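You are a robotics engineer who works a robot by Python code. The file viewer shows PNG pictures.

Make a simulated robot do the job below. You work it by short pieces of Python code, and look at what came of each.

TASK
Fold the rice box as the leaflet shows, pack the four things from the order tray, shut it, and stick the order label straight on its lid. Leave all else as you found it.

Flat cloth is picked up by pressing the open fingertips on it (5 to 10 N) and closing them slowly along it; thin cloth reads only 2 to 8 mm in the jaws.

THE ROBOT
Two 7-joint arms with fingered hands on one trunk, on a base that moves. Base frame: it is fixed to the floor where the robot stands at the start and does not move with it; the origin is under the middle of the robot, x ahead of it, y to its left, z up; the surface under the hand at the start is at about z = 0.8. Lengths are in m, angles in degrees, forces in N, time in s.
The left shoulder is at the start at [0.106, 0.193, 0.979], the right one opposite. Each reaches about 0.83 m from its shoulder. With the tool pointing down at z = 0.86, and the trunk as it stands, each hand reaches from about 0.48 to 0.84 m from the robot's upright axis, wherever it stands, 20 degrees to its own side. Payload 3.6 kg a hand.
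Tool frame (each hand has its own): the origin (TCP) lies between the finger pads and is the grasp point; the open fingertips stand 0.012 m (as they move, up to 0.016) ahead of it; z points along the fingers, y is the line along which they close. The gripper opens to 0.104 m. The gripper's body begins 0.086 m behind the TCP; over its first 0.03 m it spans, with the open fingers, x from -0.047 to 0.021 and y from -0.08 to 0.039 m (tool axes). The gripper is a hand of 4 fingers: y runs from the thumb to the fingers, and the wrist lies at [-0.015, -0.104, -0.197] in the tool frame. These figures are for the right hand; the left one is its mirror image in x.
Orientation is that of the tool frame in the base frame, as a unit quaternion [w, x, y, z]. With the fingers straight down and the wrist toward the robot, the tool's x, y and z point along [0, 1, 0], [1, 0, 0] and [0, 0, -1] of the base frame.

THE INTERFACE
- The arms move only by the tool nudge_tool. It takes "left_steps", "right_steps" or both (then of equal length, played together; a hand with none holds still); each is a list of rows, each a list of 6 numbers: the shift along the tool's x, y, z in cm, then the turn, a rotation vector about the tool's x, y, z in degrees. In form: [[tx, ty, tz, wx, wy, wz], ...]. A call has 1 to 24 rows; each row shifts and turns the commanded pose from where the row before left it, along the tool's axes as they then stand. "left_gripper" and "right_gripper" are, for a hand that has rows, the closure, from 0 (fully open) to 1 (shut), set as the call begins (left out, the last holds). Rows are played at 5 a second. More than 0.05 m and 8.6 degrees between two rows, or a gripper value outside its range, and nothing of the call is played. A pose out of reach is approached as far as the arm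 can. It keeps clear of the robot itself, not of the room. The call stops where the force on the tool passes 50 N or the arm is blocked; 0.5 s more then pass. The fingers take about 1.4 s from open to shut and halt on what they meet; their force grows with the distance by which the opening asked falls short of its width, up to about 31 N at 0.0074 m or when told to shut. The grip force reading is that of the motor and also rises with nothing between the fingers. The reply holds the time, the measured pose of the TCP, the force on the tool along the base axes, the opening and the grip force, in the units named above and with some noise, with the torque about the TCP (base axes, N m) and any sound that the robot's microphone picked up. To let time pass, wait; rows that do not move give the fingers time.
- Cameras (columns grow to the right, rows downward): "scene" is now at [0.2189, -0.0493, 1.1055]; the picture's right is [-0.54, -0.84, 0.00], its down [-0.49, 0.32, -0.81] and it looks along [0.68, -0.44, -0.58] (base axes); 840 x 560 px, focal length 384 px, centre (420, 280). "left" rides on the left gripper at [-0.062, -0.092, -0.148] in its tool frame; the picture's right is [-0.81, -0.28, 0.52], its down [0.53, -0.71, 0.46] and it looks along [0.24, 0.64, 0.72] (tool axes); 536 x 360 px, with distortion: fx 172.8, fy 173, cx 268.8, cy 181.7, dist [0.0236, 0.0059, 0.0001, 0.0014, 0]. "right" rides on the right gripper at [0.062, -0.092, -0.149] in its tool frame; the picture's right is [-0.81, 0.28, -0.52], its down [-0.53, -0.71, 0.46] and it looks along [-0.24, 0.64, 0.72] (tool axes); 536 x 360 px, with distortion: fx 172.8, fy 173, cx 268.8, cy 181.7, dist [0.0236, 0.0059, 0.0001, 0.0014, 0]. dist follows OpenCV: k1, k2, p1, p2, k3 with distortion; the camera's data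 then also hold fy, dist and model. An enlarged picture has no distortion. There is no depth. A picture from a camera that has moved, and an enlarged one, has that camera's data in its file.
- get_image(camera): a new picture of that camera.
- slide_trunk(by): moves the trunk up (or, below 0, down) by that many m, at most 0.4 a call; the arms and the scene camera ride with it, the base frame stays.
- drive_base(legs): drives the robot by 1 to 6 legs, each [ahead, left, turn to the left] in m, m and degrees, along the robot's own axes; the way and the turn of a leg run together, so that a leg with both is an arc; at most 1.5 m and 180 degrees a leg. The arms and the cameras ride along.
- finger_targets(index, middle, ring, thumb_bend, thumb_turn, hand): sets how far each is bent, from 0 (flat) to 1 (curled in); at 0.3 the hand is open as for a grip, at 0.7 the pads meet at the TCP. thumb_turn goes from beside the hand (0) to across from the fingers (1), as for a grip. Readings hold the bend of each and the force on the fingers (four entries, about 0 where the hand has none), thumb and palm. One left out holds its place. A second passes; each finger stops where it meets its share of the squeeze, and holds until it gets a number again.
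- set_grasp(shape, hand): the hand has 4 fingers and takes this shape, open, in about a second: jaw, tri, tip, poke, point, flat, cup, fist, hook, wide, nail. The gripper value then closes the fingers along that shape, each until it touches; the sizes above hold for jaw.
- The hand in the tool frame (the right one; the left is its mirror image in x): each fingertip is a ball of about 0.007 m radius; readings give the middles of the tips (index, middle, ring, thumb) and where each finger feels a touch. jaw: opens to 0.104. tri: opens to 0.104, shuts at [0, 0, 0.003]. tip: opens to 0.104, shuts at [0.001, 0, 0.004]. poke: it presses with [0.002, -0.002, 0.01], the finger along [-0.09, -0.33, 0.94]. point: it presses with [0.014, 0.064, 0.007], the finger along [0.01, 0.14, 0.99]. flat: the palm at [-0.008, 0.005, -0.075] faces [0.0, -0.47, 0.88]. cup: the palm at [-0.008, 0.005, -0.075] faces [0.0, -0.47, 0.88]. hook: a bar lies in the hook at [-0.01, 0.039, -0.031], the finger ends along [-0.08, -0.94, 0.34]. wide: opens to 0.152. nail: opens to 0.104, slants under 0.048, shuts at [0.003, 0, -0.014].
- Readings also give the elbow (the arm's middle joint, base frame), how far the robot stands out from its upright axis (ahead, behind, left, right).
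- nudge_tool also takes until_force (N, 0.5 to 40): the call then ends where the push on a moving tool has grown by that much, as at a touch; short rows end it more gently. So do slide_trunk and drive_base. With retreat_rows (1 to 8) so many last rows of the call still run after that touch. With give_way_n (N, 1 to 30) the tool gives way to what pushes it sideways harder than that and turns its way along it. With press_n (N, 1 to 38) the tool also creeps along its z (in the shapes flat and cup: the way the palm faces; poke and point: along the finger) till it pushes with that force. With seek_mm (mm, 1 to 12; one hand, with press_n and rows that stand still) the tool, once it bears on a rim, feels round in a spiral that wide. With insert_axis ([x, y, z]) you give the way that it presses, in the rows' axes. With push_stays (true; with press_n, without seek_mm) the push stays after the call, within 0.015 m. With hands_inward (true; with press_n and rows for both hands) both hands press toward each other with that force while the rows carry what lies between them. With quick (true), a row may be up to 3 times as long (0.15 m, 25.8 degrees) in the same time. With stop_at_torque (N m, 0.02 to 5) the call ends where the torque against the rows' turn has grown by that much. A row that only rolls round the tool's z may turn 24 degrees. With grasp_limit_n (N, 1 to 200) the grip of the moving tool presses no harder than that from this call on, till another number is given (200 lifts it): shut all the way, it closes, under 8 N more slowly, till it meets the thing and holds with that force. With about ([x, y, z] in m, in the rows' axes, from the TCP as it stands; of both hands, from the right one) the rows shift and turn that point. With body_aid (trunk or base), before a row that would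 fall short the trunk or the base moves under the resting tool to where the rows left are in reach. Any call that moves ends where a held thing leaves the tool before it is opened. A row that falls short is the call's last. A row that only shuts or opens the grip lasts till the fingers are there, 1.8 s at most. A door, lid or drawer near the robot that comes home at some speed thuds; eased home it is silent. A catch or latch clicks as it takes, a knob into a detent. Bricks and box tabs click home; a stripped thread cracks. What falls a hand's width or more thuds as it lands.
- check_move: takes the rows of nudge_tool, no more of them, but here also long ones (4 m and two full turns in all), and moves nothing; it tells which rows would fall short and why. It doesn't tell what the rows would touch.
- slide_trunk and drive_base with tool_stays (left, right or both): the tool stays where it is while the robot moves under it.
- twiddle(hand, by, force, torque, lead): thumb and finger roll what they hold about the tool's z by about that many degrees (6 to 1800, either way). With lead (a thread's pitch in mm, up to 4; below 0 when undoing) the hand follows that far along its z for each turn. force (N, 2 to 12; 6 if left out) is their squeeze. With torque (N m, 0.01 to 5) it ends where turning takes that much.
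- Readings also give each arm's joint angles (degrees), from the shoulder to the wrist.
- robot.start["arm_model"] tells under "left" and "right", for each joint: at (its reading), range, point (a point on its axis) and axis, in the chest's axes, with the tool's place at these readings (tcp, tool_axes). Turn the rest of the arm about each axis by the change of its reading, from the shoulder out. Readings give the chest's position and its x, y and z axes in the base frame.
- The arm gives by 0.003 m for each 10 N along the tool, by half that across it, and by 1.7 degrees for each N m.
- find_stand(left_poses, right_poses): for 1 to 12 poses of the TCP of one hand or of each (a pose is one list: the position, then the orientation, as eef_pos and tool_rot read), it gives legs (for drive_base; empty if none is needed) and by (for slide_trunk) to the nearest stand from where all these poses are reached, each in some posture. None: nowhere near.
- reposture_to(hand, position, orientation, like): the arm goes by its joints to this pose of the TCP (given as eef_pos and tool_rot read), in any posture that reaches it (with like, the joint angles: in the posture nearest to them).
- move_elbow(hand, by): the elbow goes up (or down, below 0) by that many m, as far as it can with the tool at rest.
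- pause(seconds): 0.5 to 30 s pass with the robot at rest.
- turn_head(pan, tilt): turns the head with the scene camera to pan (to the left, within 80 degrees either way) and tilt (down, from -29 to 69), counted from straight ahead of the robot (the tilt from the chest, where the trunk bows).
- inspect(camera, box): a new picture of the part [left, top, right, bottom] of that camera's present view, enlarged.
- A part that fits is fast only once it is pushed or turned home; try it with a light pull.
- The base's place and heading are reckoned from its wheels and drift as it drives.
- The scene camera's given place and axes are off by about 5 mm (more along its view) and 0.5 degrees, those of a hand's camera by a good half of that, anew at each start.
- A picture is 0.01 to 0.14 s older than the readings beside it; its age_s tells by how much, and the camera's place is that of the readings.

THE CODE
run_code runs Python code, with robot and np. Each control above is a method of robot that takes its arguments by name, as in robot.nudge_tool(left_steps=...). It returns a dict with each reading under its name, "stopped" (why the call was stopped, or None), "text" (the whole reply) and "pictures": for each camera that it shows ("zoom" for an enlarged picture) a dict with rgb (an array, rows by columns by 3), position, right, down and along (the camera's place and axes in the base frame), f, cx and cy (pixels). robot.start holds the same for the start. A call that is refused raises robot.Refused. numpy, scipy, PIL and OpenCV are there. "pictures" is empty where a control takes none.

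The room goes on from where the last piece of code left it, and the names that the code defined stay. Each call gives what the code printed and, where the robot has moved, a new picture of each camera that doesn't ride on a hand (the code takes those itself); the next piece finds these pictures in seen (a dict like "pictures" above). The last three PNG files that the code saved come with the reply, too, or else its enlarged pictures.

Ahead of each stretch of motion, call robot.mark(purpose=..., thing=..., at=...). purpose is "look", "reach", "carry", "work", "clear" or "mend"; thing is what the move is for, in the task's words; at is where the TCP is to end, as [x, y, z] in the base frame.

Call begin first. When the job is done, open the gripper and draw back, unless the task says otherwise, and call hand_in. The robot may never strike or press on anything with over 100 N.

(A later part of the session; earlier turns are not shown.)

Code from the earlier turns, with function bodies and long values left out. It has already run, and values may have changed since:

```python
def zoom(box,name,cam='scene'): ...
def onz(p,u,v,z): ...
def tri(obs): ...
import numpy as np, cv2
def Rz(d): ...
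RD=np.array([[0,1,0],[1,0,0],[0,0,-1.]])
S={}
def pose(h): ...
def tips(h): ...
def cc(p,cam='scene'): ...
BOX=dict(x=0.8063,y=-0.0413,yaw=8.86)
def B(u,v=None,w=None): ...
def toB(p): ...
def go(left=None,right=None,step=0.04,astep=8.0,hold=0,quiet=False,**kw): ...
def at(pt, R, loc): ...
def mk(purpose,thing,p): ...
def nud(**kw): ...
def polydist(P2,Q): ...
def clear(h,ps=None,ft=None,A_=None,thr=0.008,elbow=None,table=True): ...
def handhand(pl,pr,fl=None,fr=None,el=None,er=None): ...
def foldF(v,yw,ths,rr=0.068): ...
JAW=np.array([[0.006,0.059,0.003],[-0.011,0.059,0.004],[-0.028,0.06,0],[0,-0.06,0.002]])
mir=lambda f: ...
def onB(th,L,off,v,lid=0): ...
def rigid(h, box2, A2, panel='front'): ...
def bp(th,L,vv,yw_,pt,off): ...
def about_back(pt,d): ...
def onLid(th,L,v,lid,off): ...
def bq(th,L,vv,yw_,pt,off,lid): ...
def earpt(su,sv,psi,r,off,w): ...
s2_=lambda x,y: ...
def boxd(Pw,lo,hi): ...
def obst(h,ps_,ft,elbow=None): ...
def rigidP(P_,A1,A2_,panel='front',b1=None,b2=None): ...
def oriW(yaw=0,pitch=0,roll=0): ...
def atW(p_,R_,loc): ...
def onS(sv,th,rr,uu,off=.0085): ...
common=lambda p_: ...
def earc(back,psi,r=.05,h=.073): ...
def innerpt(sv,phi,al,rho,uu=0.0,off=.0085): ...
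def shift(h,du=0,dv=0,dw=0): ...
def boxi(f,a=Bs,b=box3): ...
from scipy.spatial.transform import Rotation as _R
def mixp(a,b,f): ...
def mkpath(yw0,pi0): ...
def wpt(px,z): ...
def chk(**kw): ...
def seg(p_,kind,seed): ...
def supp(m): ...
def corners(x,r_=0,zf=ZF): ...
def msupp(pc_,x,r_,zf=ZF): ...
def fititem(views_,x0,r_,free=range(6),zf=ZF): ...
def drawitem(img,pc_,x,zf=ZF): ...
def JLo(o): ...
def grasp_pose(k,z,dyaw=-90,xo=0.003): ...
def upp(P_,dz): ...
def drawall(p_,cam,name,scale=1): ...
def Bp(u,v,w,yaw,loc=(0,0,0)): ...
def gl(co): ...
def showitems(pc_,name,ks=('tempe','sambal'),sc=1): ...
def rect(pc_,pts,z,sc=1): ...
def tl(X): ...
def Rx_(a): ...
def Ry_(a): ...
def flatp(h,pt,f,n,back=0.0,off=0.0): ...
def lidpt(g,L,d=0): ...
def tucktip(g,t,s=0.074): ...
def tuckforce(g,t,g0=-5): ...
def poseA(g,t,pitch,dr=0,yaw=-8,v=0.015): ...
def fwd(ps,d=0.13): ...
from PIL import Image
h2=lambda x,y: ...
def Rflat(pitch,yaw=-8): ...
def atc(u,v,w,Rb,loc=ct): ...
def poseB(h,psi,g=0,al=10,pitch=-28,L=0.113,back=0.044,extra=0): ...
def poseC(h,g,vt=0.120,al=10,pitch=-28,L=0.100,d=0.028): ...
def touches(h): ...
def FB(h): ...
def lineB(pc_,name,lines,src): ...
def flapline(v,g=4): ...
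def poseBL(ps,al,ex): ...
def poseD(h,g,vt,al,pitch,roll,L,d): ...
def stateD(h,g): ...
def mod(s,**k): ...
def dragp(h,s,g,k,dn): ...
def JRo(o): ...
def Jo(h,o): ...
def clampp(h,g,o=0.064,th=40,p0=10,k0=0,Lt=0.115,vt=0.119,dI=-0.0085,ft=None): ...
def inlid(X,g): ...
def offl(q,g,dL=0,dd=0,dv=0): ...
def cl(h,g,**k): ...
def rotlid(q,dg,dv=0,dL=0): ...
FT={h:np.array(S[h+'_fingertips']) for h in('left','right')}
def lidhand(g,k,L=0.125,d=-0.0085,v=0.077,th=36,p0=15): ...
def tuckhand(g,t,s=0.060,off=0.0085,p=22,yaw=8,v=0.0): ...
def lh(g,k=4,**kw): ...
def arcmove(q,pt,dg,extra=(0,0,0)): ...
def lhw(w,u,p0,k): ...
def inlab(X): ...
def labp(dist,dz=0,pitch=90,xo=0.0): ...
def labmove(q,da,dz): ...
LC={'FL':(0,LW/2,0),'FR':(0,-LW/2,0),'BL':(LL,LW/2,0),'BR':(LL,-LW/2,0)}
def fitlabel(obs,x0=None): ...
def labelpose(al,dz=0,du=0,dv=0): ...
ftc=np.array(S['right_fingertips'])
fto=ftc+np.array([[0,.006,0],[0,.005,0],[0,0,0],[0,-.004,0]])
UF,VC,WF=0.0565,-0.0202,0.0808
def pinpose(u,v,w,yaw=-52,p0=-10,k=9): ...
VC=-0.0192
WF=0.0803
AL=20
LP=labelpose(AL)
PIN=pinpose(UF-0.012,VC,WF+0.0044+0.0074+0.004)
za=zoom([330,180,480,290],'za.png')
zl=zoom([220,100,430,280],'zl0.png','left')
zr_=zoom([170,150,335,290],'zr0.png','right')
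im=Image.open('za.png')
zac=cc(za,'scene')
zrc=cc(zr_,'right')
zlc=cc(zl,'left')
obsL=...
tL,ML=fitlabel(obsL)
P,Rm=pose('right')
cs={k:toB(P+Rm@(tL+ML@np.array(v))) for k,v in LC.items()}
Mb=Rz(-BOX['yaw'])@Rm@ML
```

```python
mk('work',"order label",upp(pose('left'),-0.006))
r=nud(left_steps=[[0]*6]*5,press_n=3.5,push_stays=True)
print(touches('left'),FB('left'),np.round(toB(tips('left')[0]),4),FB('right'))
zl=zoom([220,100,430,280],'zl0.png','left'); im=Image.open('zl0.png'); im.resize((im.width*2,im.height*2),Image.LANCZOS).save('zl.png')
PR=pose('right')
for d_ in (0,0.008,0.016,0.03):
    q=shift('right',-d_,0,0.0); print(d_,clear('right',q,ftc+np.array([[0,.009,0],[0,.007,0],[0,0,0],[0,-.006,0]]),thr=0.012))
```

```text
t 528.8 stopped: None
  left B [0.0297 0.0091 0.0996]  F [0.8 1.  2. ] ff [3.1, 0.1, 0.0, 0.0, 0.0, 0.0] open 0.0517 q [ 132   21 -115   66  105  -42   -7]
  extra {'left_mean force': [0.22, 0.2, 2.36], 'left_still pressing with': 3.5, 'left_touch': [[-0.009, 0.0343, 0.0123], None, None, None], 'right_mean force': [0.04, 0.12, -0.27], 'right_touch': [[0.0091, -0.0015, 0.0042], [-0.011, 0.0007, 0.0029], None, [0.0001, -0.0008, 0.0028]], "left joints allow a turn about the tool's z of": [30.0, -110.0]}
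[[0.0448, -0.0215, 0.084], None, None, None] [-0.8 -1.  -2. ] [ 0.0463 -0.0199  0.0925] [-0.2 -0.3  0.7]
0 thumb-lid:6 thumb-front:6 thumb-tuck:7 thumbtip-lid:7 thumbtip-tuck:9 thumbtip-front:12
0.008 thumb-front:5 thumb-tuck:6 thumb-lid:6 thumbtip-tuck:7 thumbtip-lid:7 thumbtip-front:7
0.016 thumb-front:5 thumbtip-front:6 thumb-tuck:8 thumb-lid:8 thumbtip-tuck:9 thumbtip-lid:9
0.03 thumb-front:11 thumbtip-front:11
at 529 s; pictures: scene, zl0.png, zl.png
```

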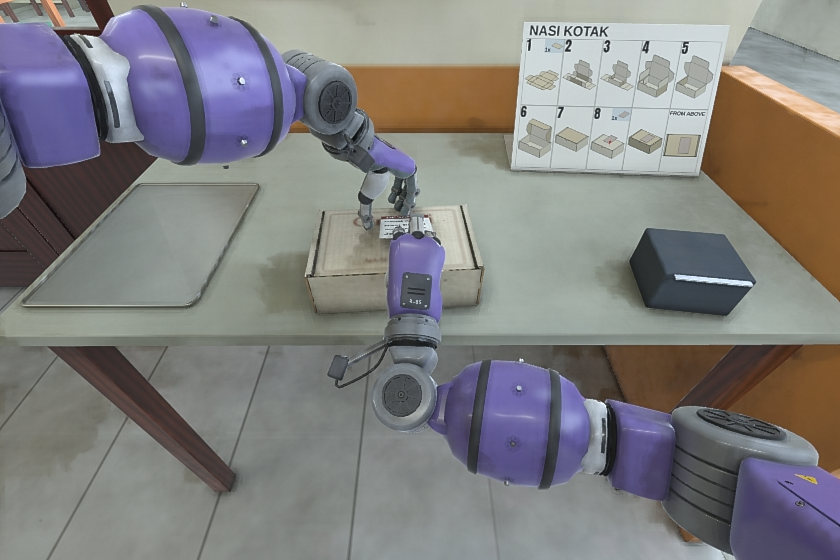

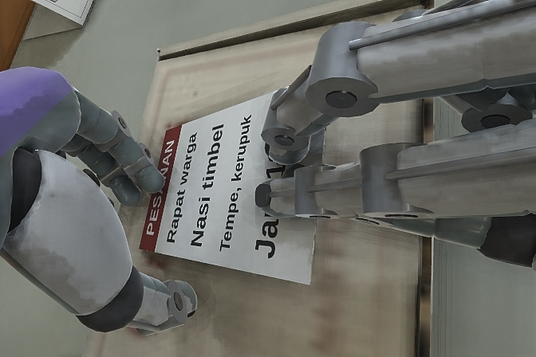

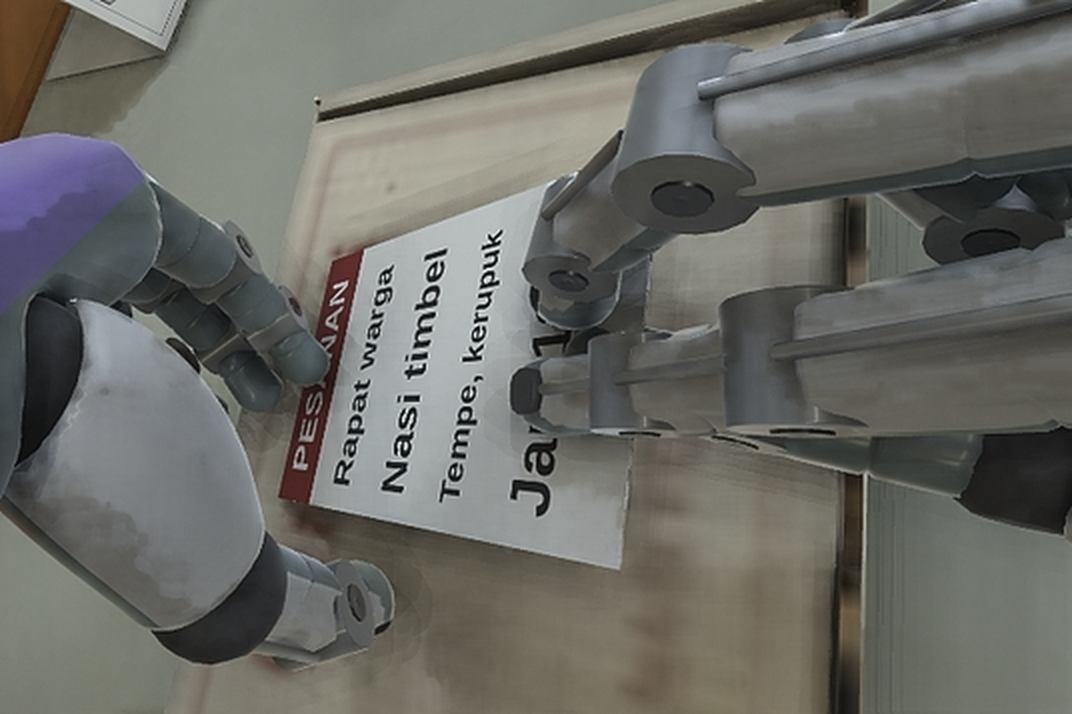

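```python
OUTR=shift('right',-0.05,0,0.002)
mk('clear',"order label",OUTR)
r=nud(right_steps=[[0]*6]*2,right_gripper=0.89)
print(S['right_fingertips'],S['right_finger forces'],r.get('left_still pressing with'))
if max(S['right_finger forces'][:2])<0.8:
    r=go(right=[shift('right',-0.006,0,0),shift('right',-0.014,0,0),shift('right',-0.026,0,0),OUTR],step=0.012,hold=1)
print(r.get('heard'),touches('left'),FB('left'),np.round(toB(tips('left')[0]),4),r.get('left_still pressing with'))
za=zoom([330,180,480,290],'za.png')
zl=zoom([220,100,430,280],'zl0.png','left'); im=Image.open('zl0.png'); im.resize((im.width*2,im.height*2),Image.LANCZOS).save('zl.png')
```

```text
t 530.3 stopped: None
  right B [-0.0444 -0.016   0.1179]  F [ 0.1 -0.7 -0.4] ff [0.1, 0.1, 0.0, 0.0, 0.4, 0.0] open 0.0144 q [ 76  17 -83  93 -66 -81 108]
  extra {'left_mean force': [0.77, -0.16, 2.77], 'left_still pressing with': 3.5, 'left_touch': [[-0.0092, 0.0351, 0.0105], None, None, None], 'right_mean force': [-0.21, 0.24, -0.33], 'right_touch': [None, None, None, [0.0018, -0.0098, 0.0039]], "right joints allow a turn about the tool's z of": [130.0, -230.0]}
[[0.0087, 0.0129, 0.0045], [-0.0092, 0.0116, 0.0043], [-0.0247, -0.007, -0.0557], [0.0, -0.016, 0.0022]] [0.1, 0.1, 0.0, 0.0, 0.4, 0.0] 3.5
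t 532.0 stopped: None
  right B [-0.0935 -0.0189  0.1191] err 0.0031 0.2 F [-0.   1.2  0. ] ff [0.0, 0.1, 0.0, 0.1, 0.0, 0.1] open 0.0109 q [ 73  20 -86 103 -69 -87 103]
  extra {'left_still pressing with': 3.5, 'left_touch': [[-0.0098, 0.034, 0.012], None, None, None], "right joints allow a turn about the tool's z of": [130.0, -190.0]}
None [[0.0438, -0.0218, 0.0807], None, None, None] [-1.2 -0.3 -4. ] [ 0.0452 -0.0191  0.0886] 3.5
at 532 s; pictures: scene, za.png, zl0.png, zl.png
```

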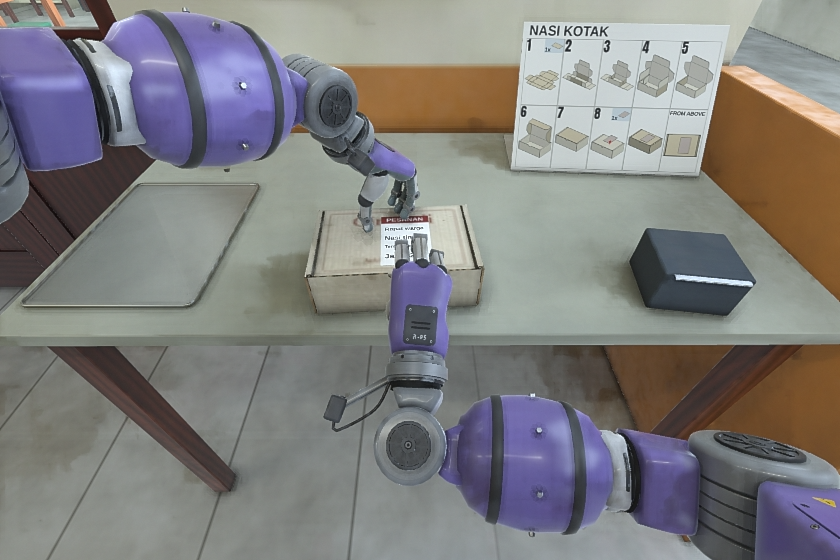

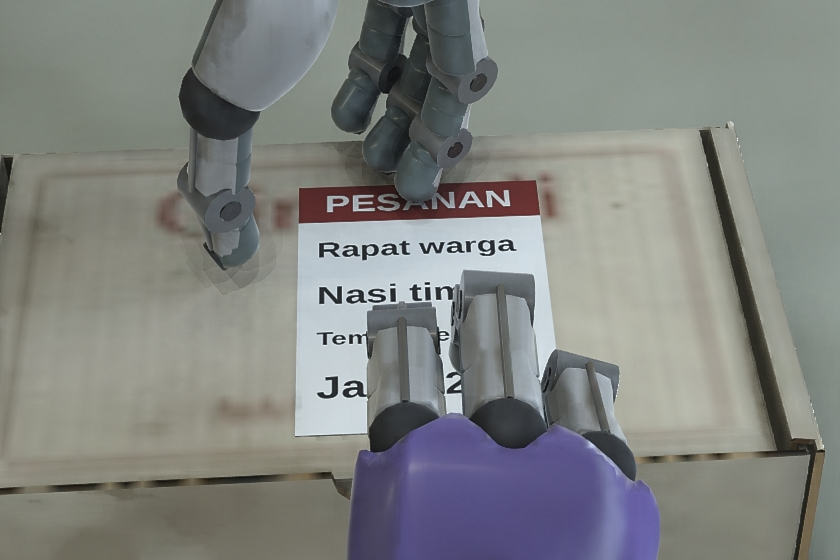

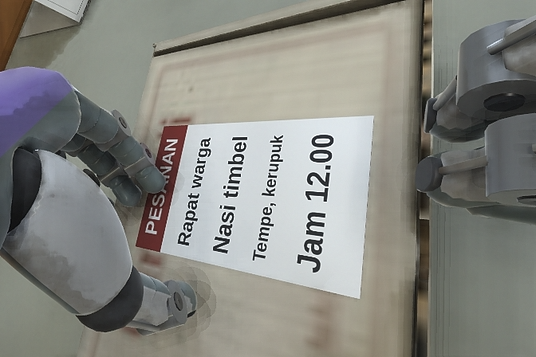

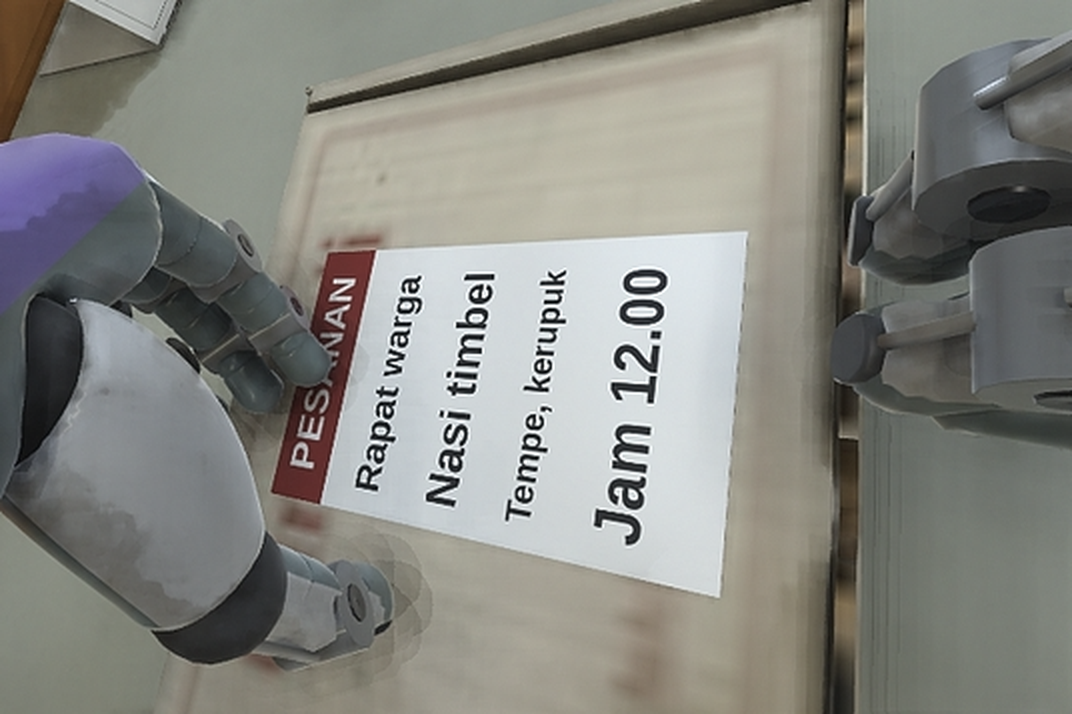

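```python
zac=cc(za,'scene'); zlc=cc(zl,'left')
def wl(u): return 0.8808-0.0022*(0.057-u)/0.1
Ql=np.array([toB(onz(zlc,x/2,y/2,z_)) for x,y,z_ in [(271,492,.8808),(327,253,.8808),(747,231,.8785),(721,598,.8785)]]); print(np.round(Ql,4),Ql.mean(0))
ax=Ql[0]+Ql[1]-Ql[2]-Ql[3]; ex=Ql[0]+Ql[3]-Ql[1]-Ql[2]; print(np.degrees(np.arctan2(ax[1],ax[0])),np.degrees(np.arctan2(ex[1],ex[0]))-90)
Qs=np.array([toB(onz(zac,x,y,z_)) for x,y,z_ in [(299,188,.8808),(537,180,.8808),(294,436,.8785)]]); print(np.round(Qs,4)); ax=Qs[0]-Qs[2]; print(np.degrees(np.arctan2(ax[1],ax[0])))
PL=pose('left'); PR=pose('right')
def presspose(u,v,w): return at((u,v,w),Ry_(-3)@Rz(-48)@Ry_(8)@RD,FT['left'][0])
PM=presspose(-0.006,-0.026,0.0875); PN=presspose(-0.047,-0.026,0.0865)
print(np.round([toB(PM[0]+PM[1]@t) for t in FT['left']],3),np.round([toB(PN[0]+PN[1]@t) for t in FT['left']],3))
RA=at((-0.17,-0.22,0.16),Rz(5)@Ry_(-60)@RD,(0,0,0))
R1=shift('right',-0.04,-0.04,0.015)
print(handhand(upp(PM,0.012),R1,FT['left'],ftc),obst('right',RA,JAW),clear('right',RA,JAW))
chk(left=[upp(PL,0.012),upp(PM,0.012),PM,upp(PN,0.012),PN],right=[R1,RA,RA,RA,RA])
```

```text
[[ 0.0541  0.0216  0.0808]
 [ 0.0538 -0.0533  0.0808]
 [-0.0594 -0.0519  0.0785]
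 [-0.059   0.023   0.0785]] [-0.0026 -0.0151  0.0796]
-0.7122837549845766 -0.2855209189946777
[[ 0.0519  0.0204  0.0808]
 [ 0.051  -0.0558  0.0808]
 [-0.0629  0.0216  0.0785]]
-0.6204993840729731
[[-0.006 -0.026  0.088]
 [ 0.005 -0.014  0.087]
 [ 0.019 -0.004  0.093]
 [-0.047  0.029  0.095]] [[-0.047 -0.026  0.087]
 [-0.036 -0.014  0.086]
 [-0.022 -0.004  0.092]
 [-0.088  0.029  0.094]]
camera/index:96  
left rows 11 worst [0. 0. 8.] q [ 141   27 -123   92   95  -38   21] elbowW [0.3565 0.3114 1.2055] right rows 11 worst [0. 0. 6.] q [ 78  76 -84 141 -50 -62 109] elbowW [ 0.1573 -0.4888  1.0515] every row is in reach
at 532 s; pictures: scene
```

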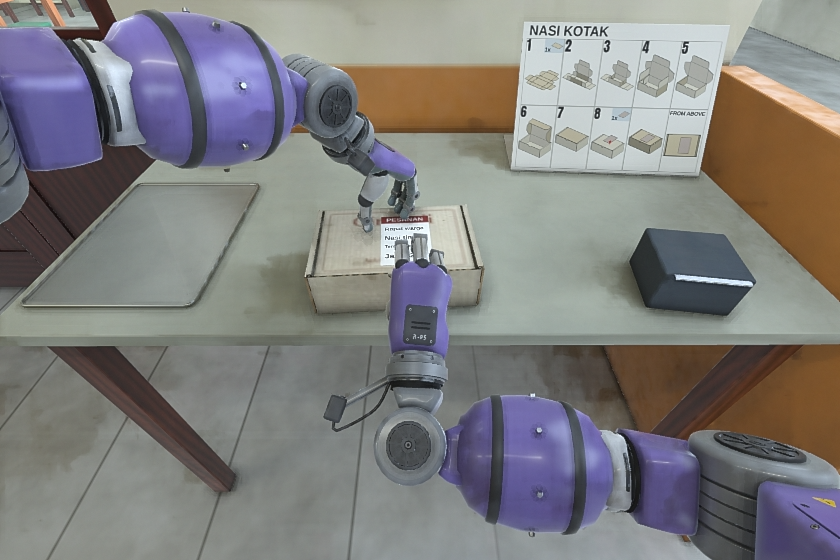

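```python
RA=at((-0.15,-0.24,0.14),Rz(-5)@Ry_(-72)@RD,(0,0,0))
print(obst('right',RA,JAW),'|',clear('right',RA,JAW))
PM=presspose(-0.008,-0.023,0.0875); PN=presspose(-0.05,-0.023,0.0865)
mk('work',"order label",PM)
r=go(left=[upp(PL,0.009),upp(PM,0.009),upp(PM,0.001)],right=[R1,mixp(R1,RA,0.5),RA],right_gripper=0.0)
r=nud(left_steps=[[0]*6]*6,press_n=8)
print(touches('left'),FB('left'),r.get('heard'))
P1=pose('left')
r=go(left=[upp(P1,0.011),upp(PN,0.014),upp(PN,0.005)],step=0.025)
r=nud(left_steps=[[0]*6]*6,press_n=8)
print(touches('left'),FB('left'),r.get('heard'))
za=zoom([280,190,500,330],'za.png')
```

```text
| 
t 534.1 stopped: None
  left B [-0.0287  0.007   0.0949] err 0.0025 0.1 F [ 0.  -1.2  1.5] ff [2.1, 0.1, 0.0, 0.0, 0.1, 0.0] open 0.0522 q [ 138   25 -120   81  102  -40    9]
  right B [-0.1509 -0.2384  0.1422] err 0.0029 0.3 F [0.7 0.4 0. ] ff [0.1, 0.0, 0.0, 0.1, 0.0, 0.0] open 0.1017 q [ 71  65 -84 129 -67 -77 112]
  extra {'left_touch': [[-0.0104, 0.0351, 0.0131], None, None, None], "left joints allow a turn about the tool's z of": [60.0, -130.0], "right joints allow a turn about the tool's z of": [170.0, -80.0]}
t 535.6 stopped: None
  left B [-0.0269  0.006   0.0944]  F [-0.9 -1.1  7.5] ff [5.5, 2.0, 0.0, 0.0, 0.1, 0.0] open 0.0514 q [ 138   25 -120   81  102  -39    9]
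  extra {'left_mean force': [-0.84, -0.29, 6.34], 'left_touch': [[-0.0099, 0.0344, 0.0126], [0.0067, 0.0318, 0.0114], None, None], 'right_mean force': [-0.07, -0.07, 0.05], "left joints allow a turn about the tool's z of": [60.0, -130.0]}
[[-0.0117, -0.0248, 0.0782], [-0.0011, -0.0119, 0.0803], None, None] [ 0.9  1.1 -7.5] None
t 536.8 stopped: None
  left B [-0.0683  0.0083  0.0952] err 0.0045 0.7 F [ 0.2 -0.2  0.8] ff [0.1, 0.1, 0.1, 0.0, 0.1, 0.1] open 0.0522 q [ 143   27 -124   93   96  -38   20]
  extra {"left joints allow a turn about the tool's z of": [80.0, -150.0]}
t 538.3 stopped: None
  left B [-0.0666  0.0059  0.093 ]  F [ 0.8 -0.   9.6] ff [9.3, 0.1, 0.0, 0.1, 0.0, 0.0] open 0.0508 q [ 143   28 -124   93   95  -37   21]
  extra {'left_mean force': [0.45, -0.23, 6.31], 'left_touch': [[-0.0101, 0.0336, 0.0114], None, None, None], 'right_mean force': [-0.07, -0.02, -0.08], "left joints allow a turn about the tool's z of": [90.0, -150.0]}
[[-0.0521, -0.0244, 0.0778], None, None, None] [-0.8  0.  -9.6] None
at 538 s; pictures: scene, za.png
```

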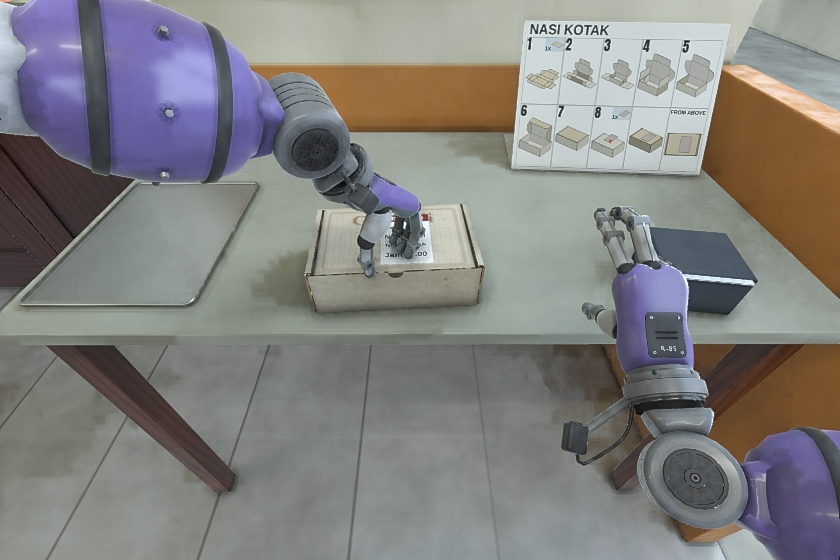

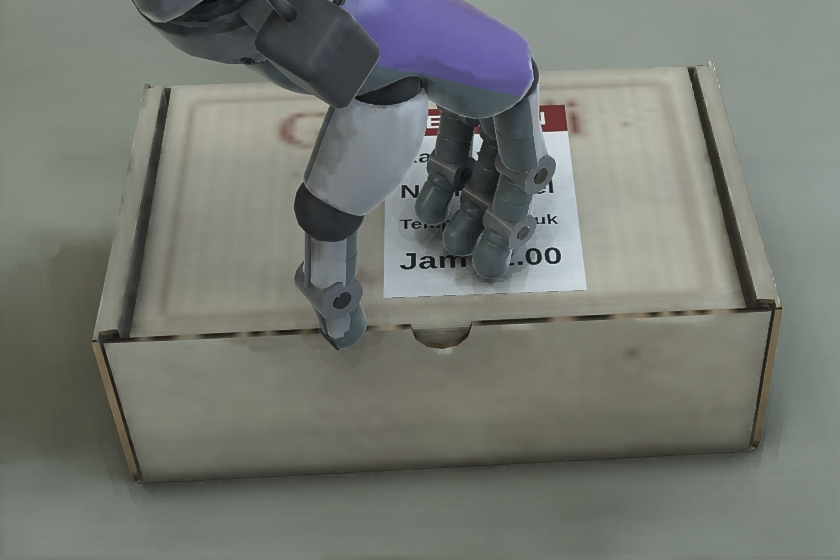

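```python
import inspect as _i
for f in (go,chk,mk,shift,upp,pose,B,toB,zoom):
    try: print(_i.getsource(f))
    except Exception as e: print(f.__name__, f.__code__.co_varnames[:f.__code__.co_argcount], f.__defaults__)
print(pose('left'))
print(pose('right'))
print([toB(t) for t in tips('left')])
zoom([280,190,500,330],'za.png')
```

```text
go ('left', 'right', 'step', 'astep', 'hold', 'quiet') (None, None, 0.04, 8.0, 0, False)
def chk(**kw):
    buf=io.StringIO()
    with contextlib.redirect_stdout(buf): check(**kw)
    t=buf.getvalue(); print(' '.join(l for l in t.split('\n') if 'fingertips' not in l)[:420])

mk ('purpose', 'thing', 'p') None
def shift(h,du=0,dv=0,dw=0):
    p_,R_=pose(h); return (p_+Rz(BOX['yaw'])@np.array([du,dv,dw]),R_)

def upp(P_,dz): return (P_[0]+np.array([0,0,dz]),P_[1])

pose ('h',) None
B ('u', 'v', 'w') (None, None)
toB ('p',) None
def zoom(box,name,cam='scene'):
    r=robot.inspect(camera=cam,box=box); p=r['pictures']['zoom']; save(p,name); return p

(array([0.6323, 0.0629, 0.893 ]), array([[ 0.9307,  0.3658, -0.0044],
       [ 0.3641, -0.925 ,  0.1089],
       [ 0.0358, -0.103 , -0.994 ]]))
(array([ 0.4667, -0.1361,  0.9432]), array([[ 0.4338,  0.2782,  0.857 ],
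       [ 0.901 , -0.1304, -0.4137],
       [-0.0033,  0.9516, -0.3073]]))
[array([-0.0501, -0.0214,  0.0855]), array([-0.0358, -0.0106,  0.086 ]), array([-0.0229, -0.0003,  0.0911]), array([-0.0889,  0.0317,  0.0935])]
at 538 s; pictures: za.png
```

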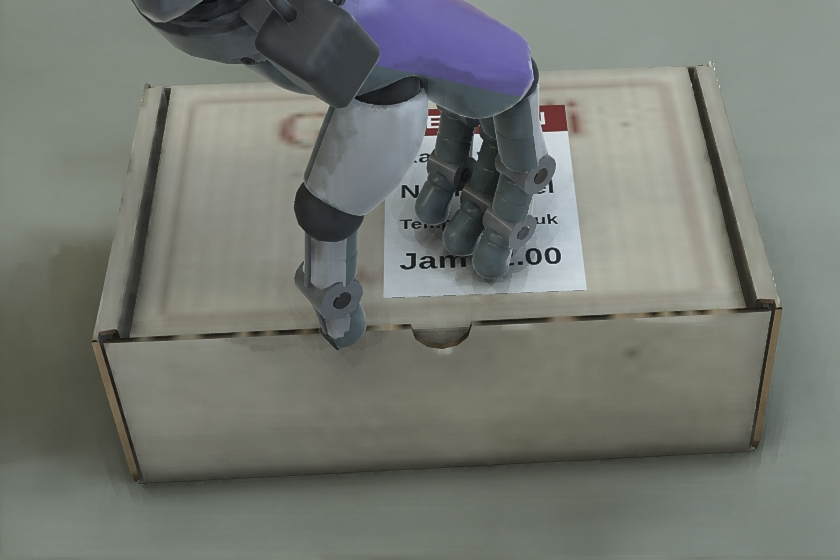

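```python
p0,R0=pose('left')
P1=(p0+np.array([0,0,0.035]),R0)
P2=(B(-0.09,0.10,0.165),R0)
P3=(B(-0.11,0.22,0.18),R0)
chk(left=[P1,P2,P3])
print(P3[0])
print(S.keys() if hasattr(S,'keys') else S)
```

```text
left rows 8 worst [0. 0. 1.] q [ 158   64 -123  104  107  -55  -10] elbowW [0.2172 0.4611 1.1989] every row is in reach 
[0.6676 0.2785 0.98  ]
dict_keys(['stopped', 'time', 'left_eef_pos', 'left_tool_rot', 'left_ft_force', 'left_torque', 'left_opening', 'left_finger_force', 'left_shape', 'left_bend', 'left_finger forces', 'left_fingertips', 'left_joint angles', 'left_elbow', 'right_eef_pos', 'right_tool_rot', 'right_ft_force', 'right_torque', 'right_opening', 'right_finger_force', 'right_shape', 'right_bend', 'right_finger forces', 'right_fingertips', 'right_joint angles', 'right_elbow', 'trunk travel left (down, up)', 'robot x, y, heading', 'stands out', 'chest position', 'chest axes', 'head pan, tilt', "left joints allow a turn about the tool's z of", "right joints allow a turn about the tool's z of", 'left_mean force', 'right_mean force', 'right_touch', 'left_still pressing with', 'left_touch', 'stopped in row 7 (right hand)', 'right_still pressing with', 'left hand out of reach, approached as far as the arm can', 'heard', 'stopped in row 5 (left hand)', 'stopped in row 1 (left hand)', 'stopped in row 2 (left hand)'])
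at 538 s; pictures: scene
```

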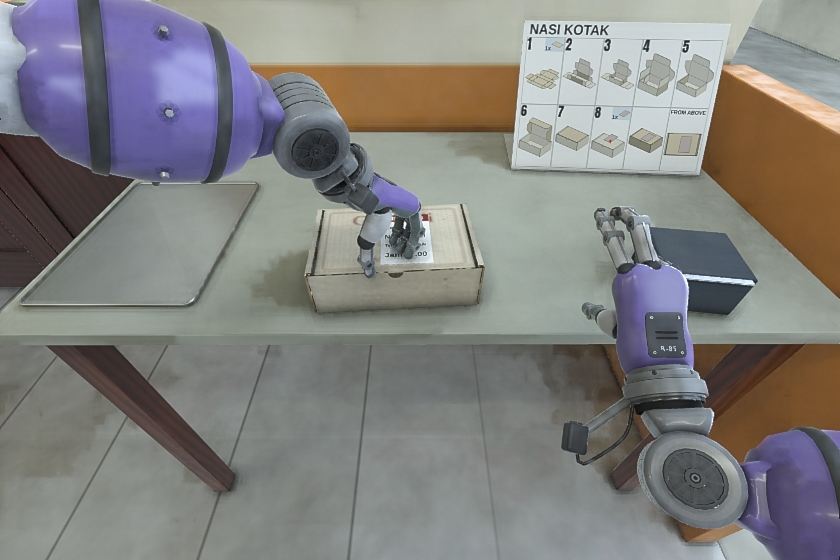

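```python
mk('clear','rice box',P3)
go(left=[P1],step=0.02)
go(left=[P2,P3],left_gripper=0)
z=zoom([280,190,500,330],'za.png')
```

```text
t 539.2 stopped: None
  left B [-0.0679  0.0077  0.1229] err 0.0055 0.9 F [-0.1  0.1 -0.3] ff [0.0, 0.1, 0.0, 0.0, 0.1, 0.1] open 0.0523 q [ 145   28 -121   93   99  -42   18]
  extra {"left joints allow a turn about the tool's z of": [90.0, -150.0]}
t 541.1 stopped: None
  left B [-0.1099  0.2185  0.1803] err 0.0016 0.4 F [-0.6 -0.1 -0.2] ff [0.0, 0.1, 0.1, 0.1, 0.1, 0.1] open 0.103 q [ 150   66 -113  105  104  -59   -8]
  extra {"left joints allow a turn about the tool's z of": [150.0, -190.0]}
at 541 s; pictures: scene, za.png
```

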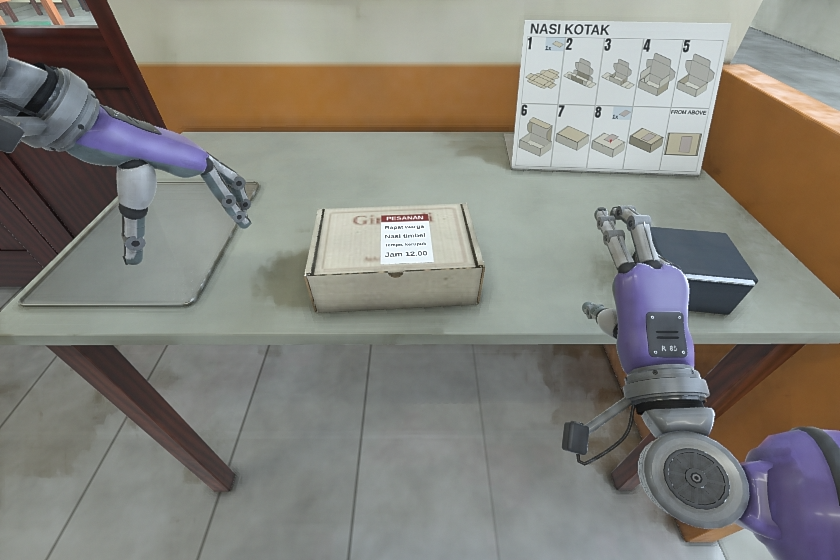

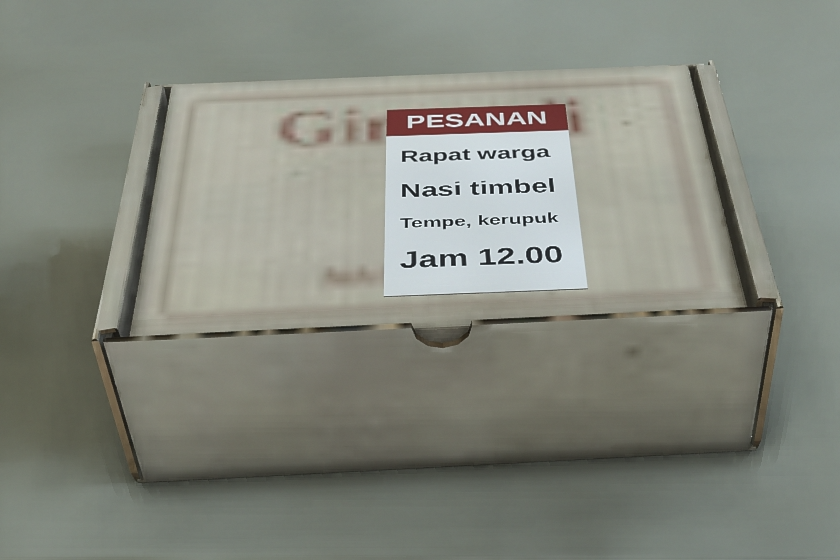

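```python
r=robot.pause(seconds=3)
print(r['text'][:200])
z=zoom([280,190,500,330],'za.png')
zl=zoom([580,100,720,170],'zb.png')
import cv2
def ray(p,u,v):
    return np.array(p['position']), np.array(p['along'])+np.array(p['right'])*(u-p['cx'])/p['f']+np.array(p['down'])*(v-p['cy'])/p['f']
def onplane(p,u,v,zz):
    o,d=ray(p,u,v); return o+d*(zz-o[2])/d[2]
zt=B(0,0,0.079)[2]
lab=[(387,110),(566,104),(588,289),(384,296)]
lid=[(170,86),(688,67),(746,308),(130,337)]
L=np.array([toB(onplane(z,u,v,zt)) for u,v in lab]); D=np.array([toB(onplane(z,u,v,zt)) for u,v in lid])
print(L.round(4)); print(D.round(4))
def ang(a,b): d=b-a; return np.degrees(np.arctan2(d[1],d[0]))
print('label long', ang(L[3],L[0]),ang(L[2],L[1]),'lid', ang(D[3],D[0]),ang(D[2],D[1]))
print('label short', ang(L[1],L[0]),ang(L[2],L[3]),'lid', ang(D[1],D[0]),ang(D[2],D[3]))
print(L.mean(0)-D.mean(0))
```

```text
time: 544.1
left_eef_pos: [0.667, 0.277, 0.9804]
left_tool_rot: [-0.054, 0.981, 0.186, 0.01]
left_ft_force: [0.2, -0.2, -0.8]
left_mean force: [0.07, 0.0, -0.07]
left_torque: [0.04, -0.01, 0.01]
left_
[[ 0.0419  0.0129  0.079 ]
 [ 0.0403 -0.0609  0.079 ]
 [-0.0731 -0.0583  0.079 ]
 [-0.0711  0.0148  0.079 ]]
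[[ 0.0661  0.1037  0.079 ]
 [ 0.0631 -0.1154  0.079 ]
 [-0.0874 -0.1131  0.079 ]
 [-0.0853  0.103   0.079 ]]
label long -0.9542256693403792 -1.3448357507296267 lid 0.2878911289318994 -0.8625068607087955
label short 88.7970499592146 88.43328803087446 lid 89.20157427764084 89.4352128281161
[-0.0046 -0.0174  0.    ]
at 544 s; pictures: scene, za.png, zb.png
```

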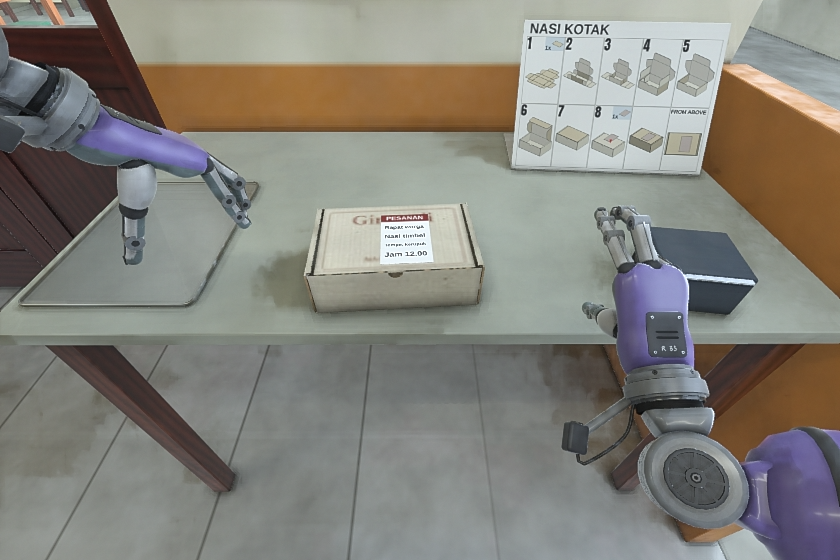

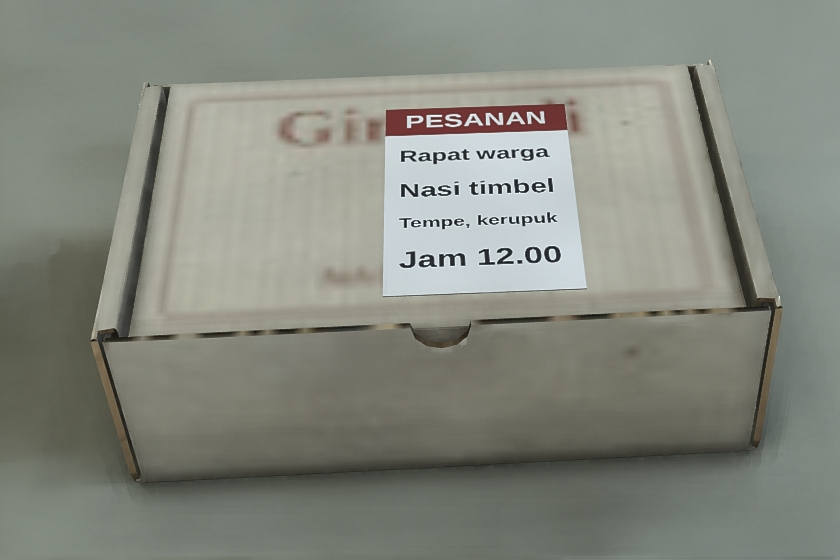

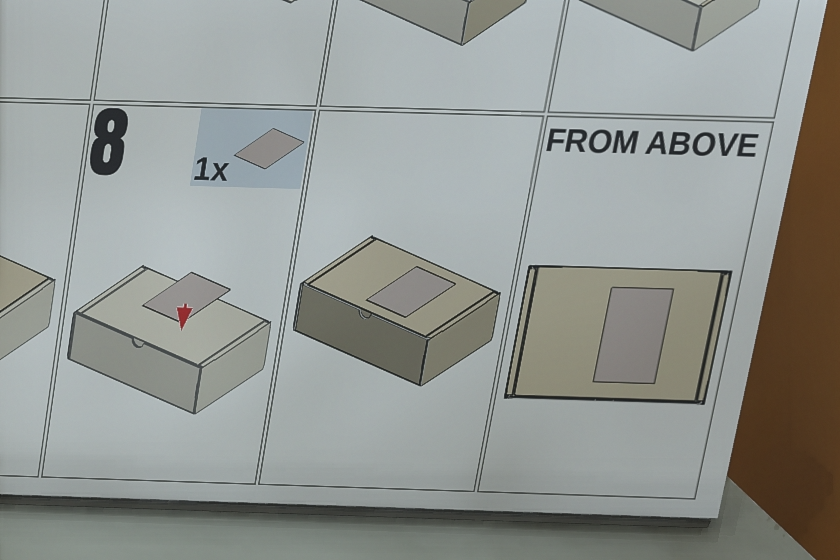

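Request:
hand_in()

```text
Handed in.
```

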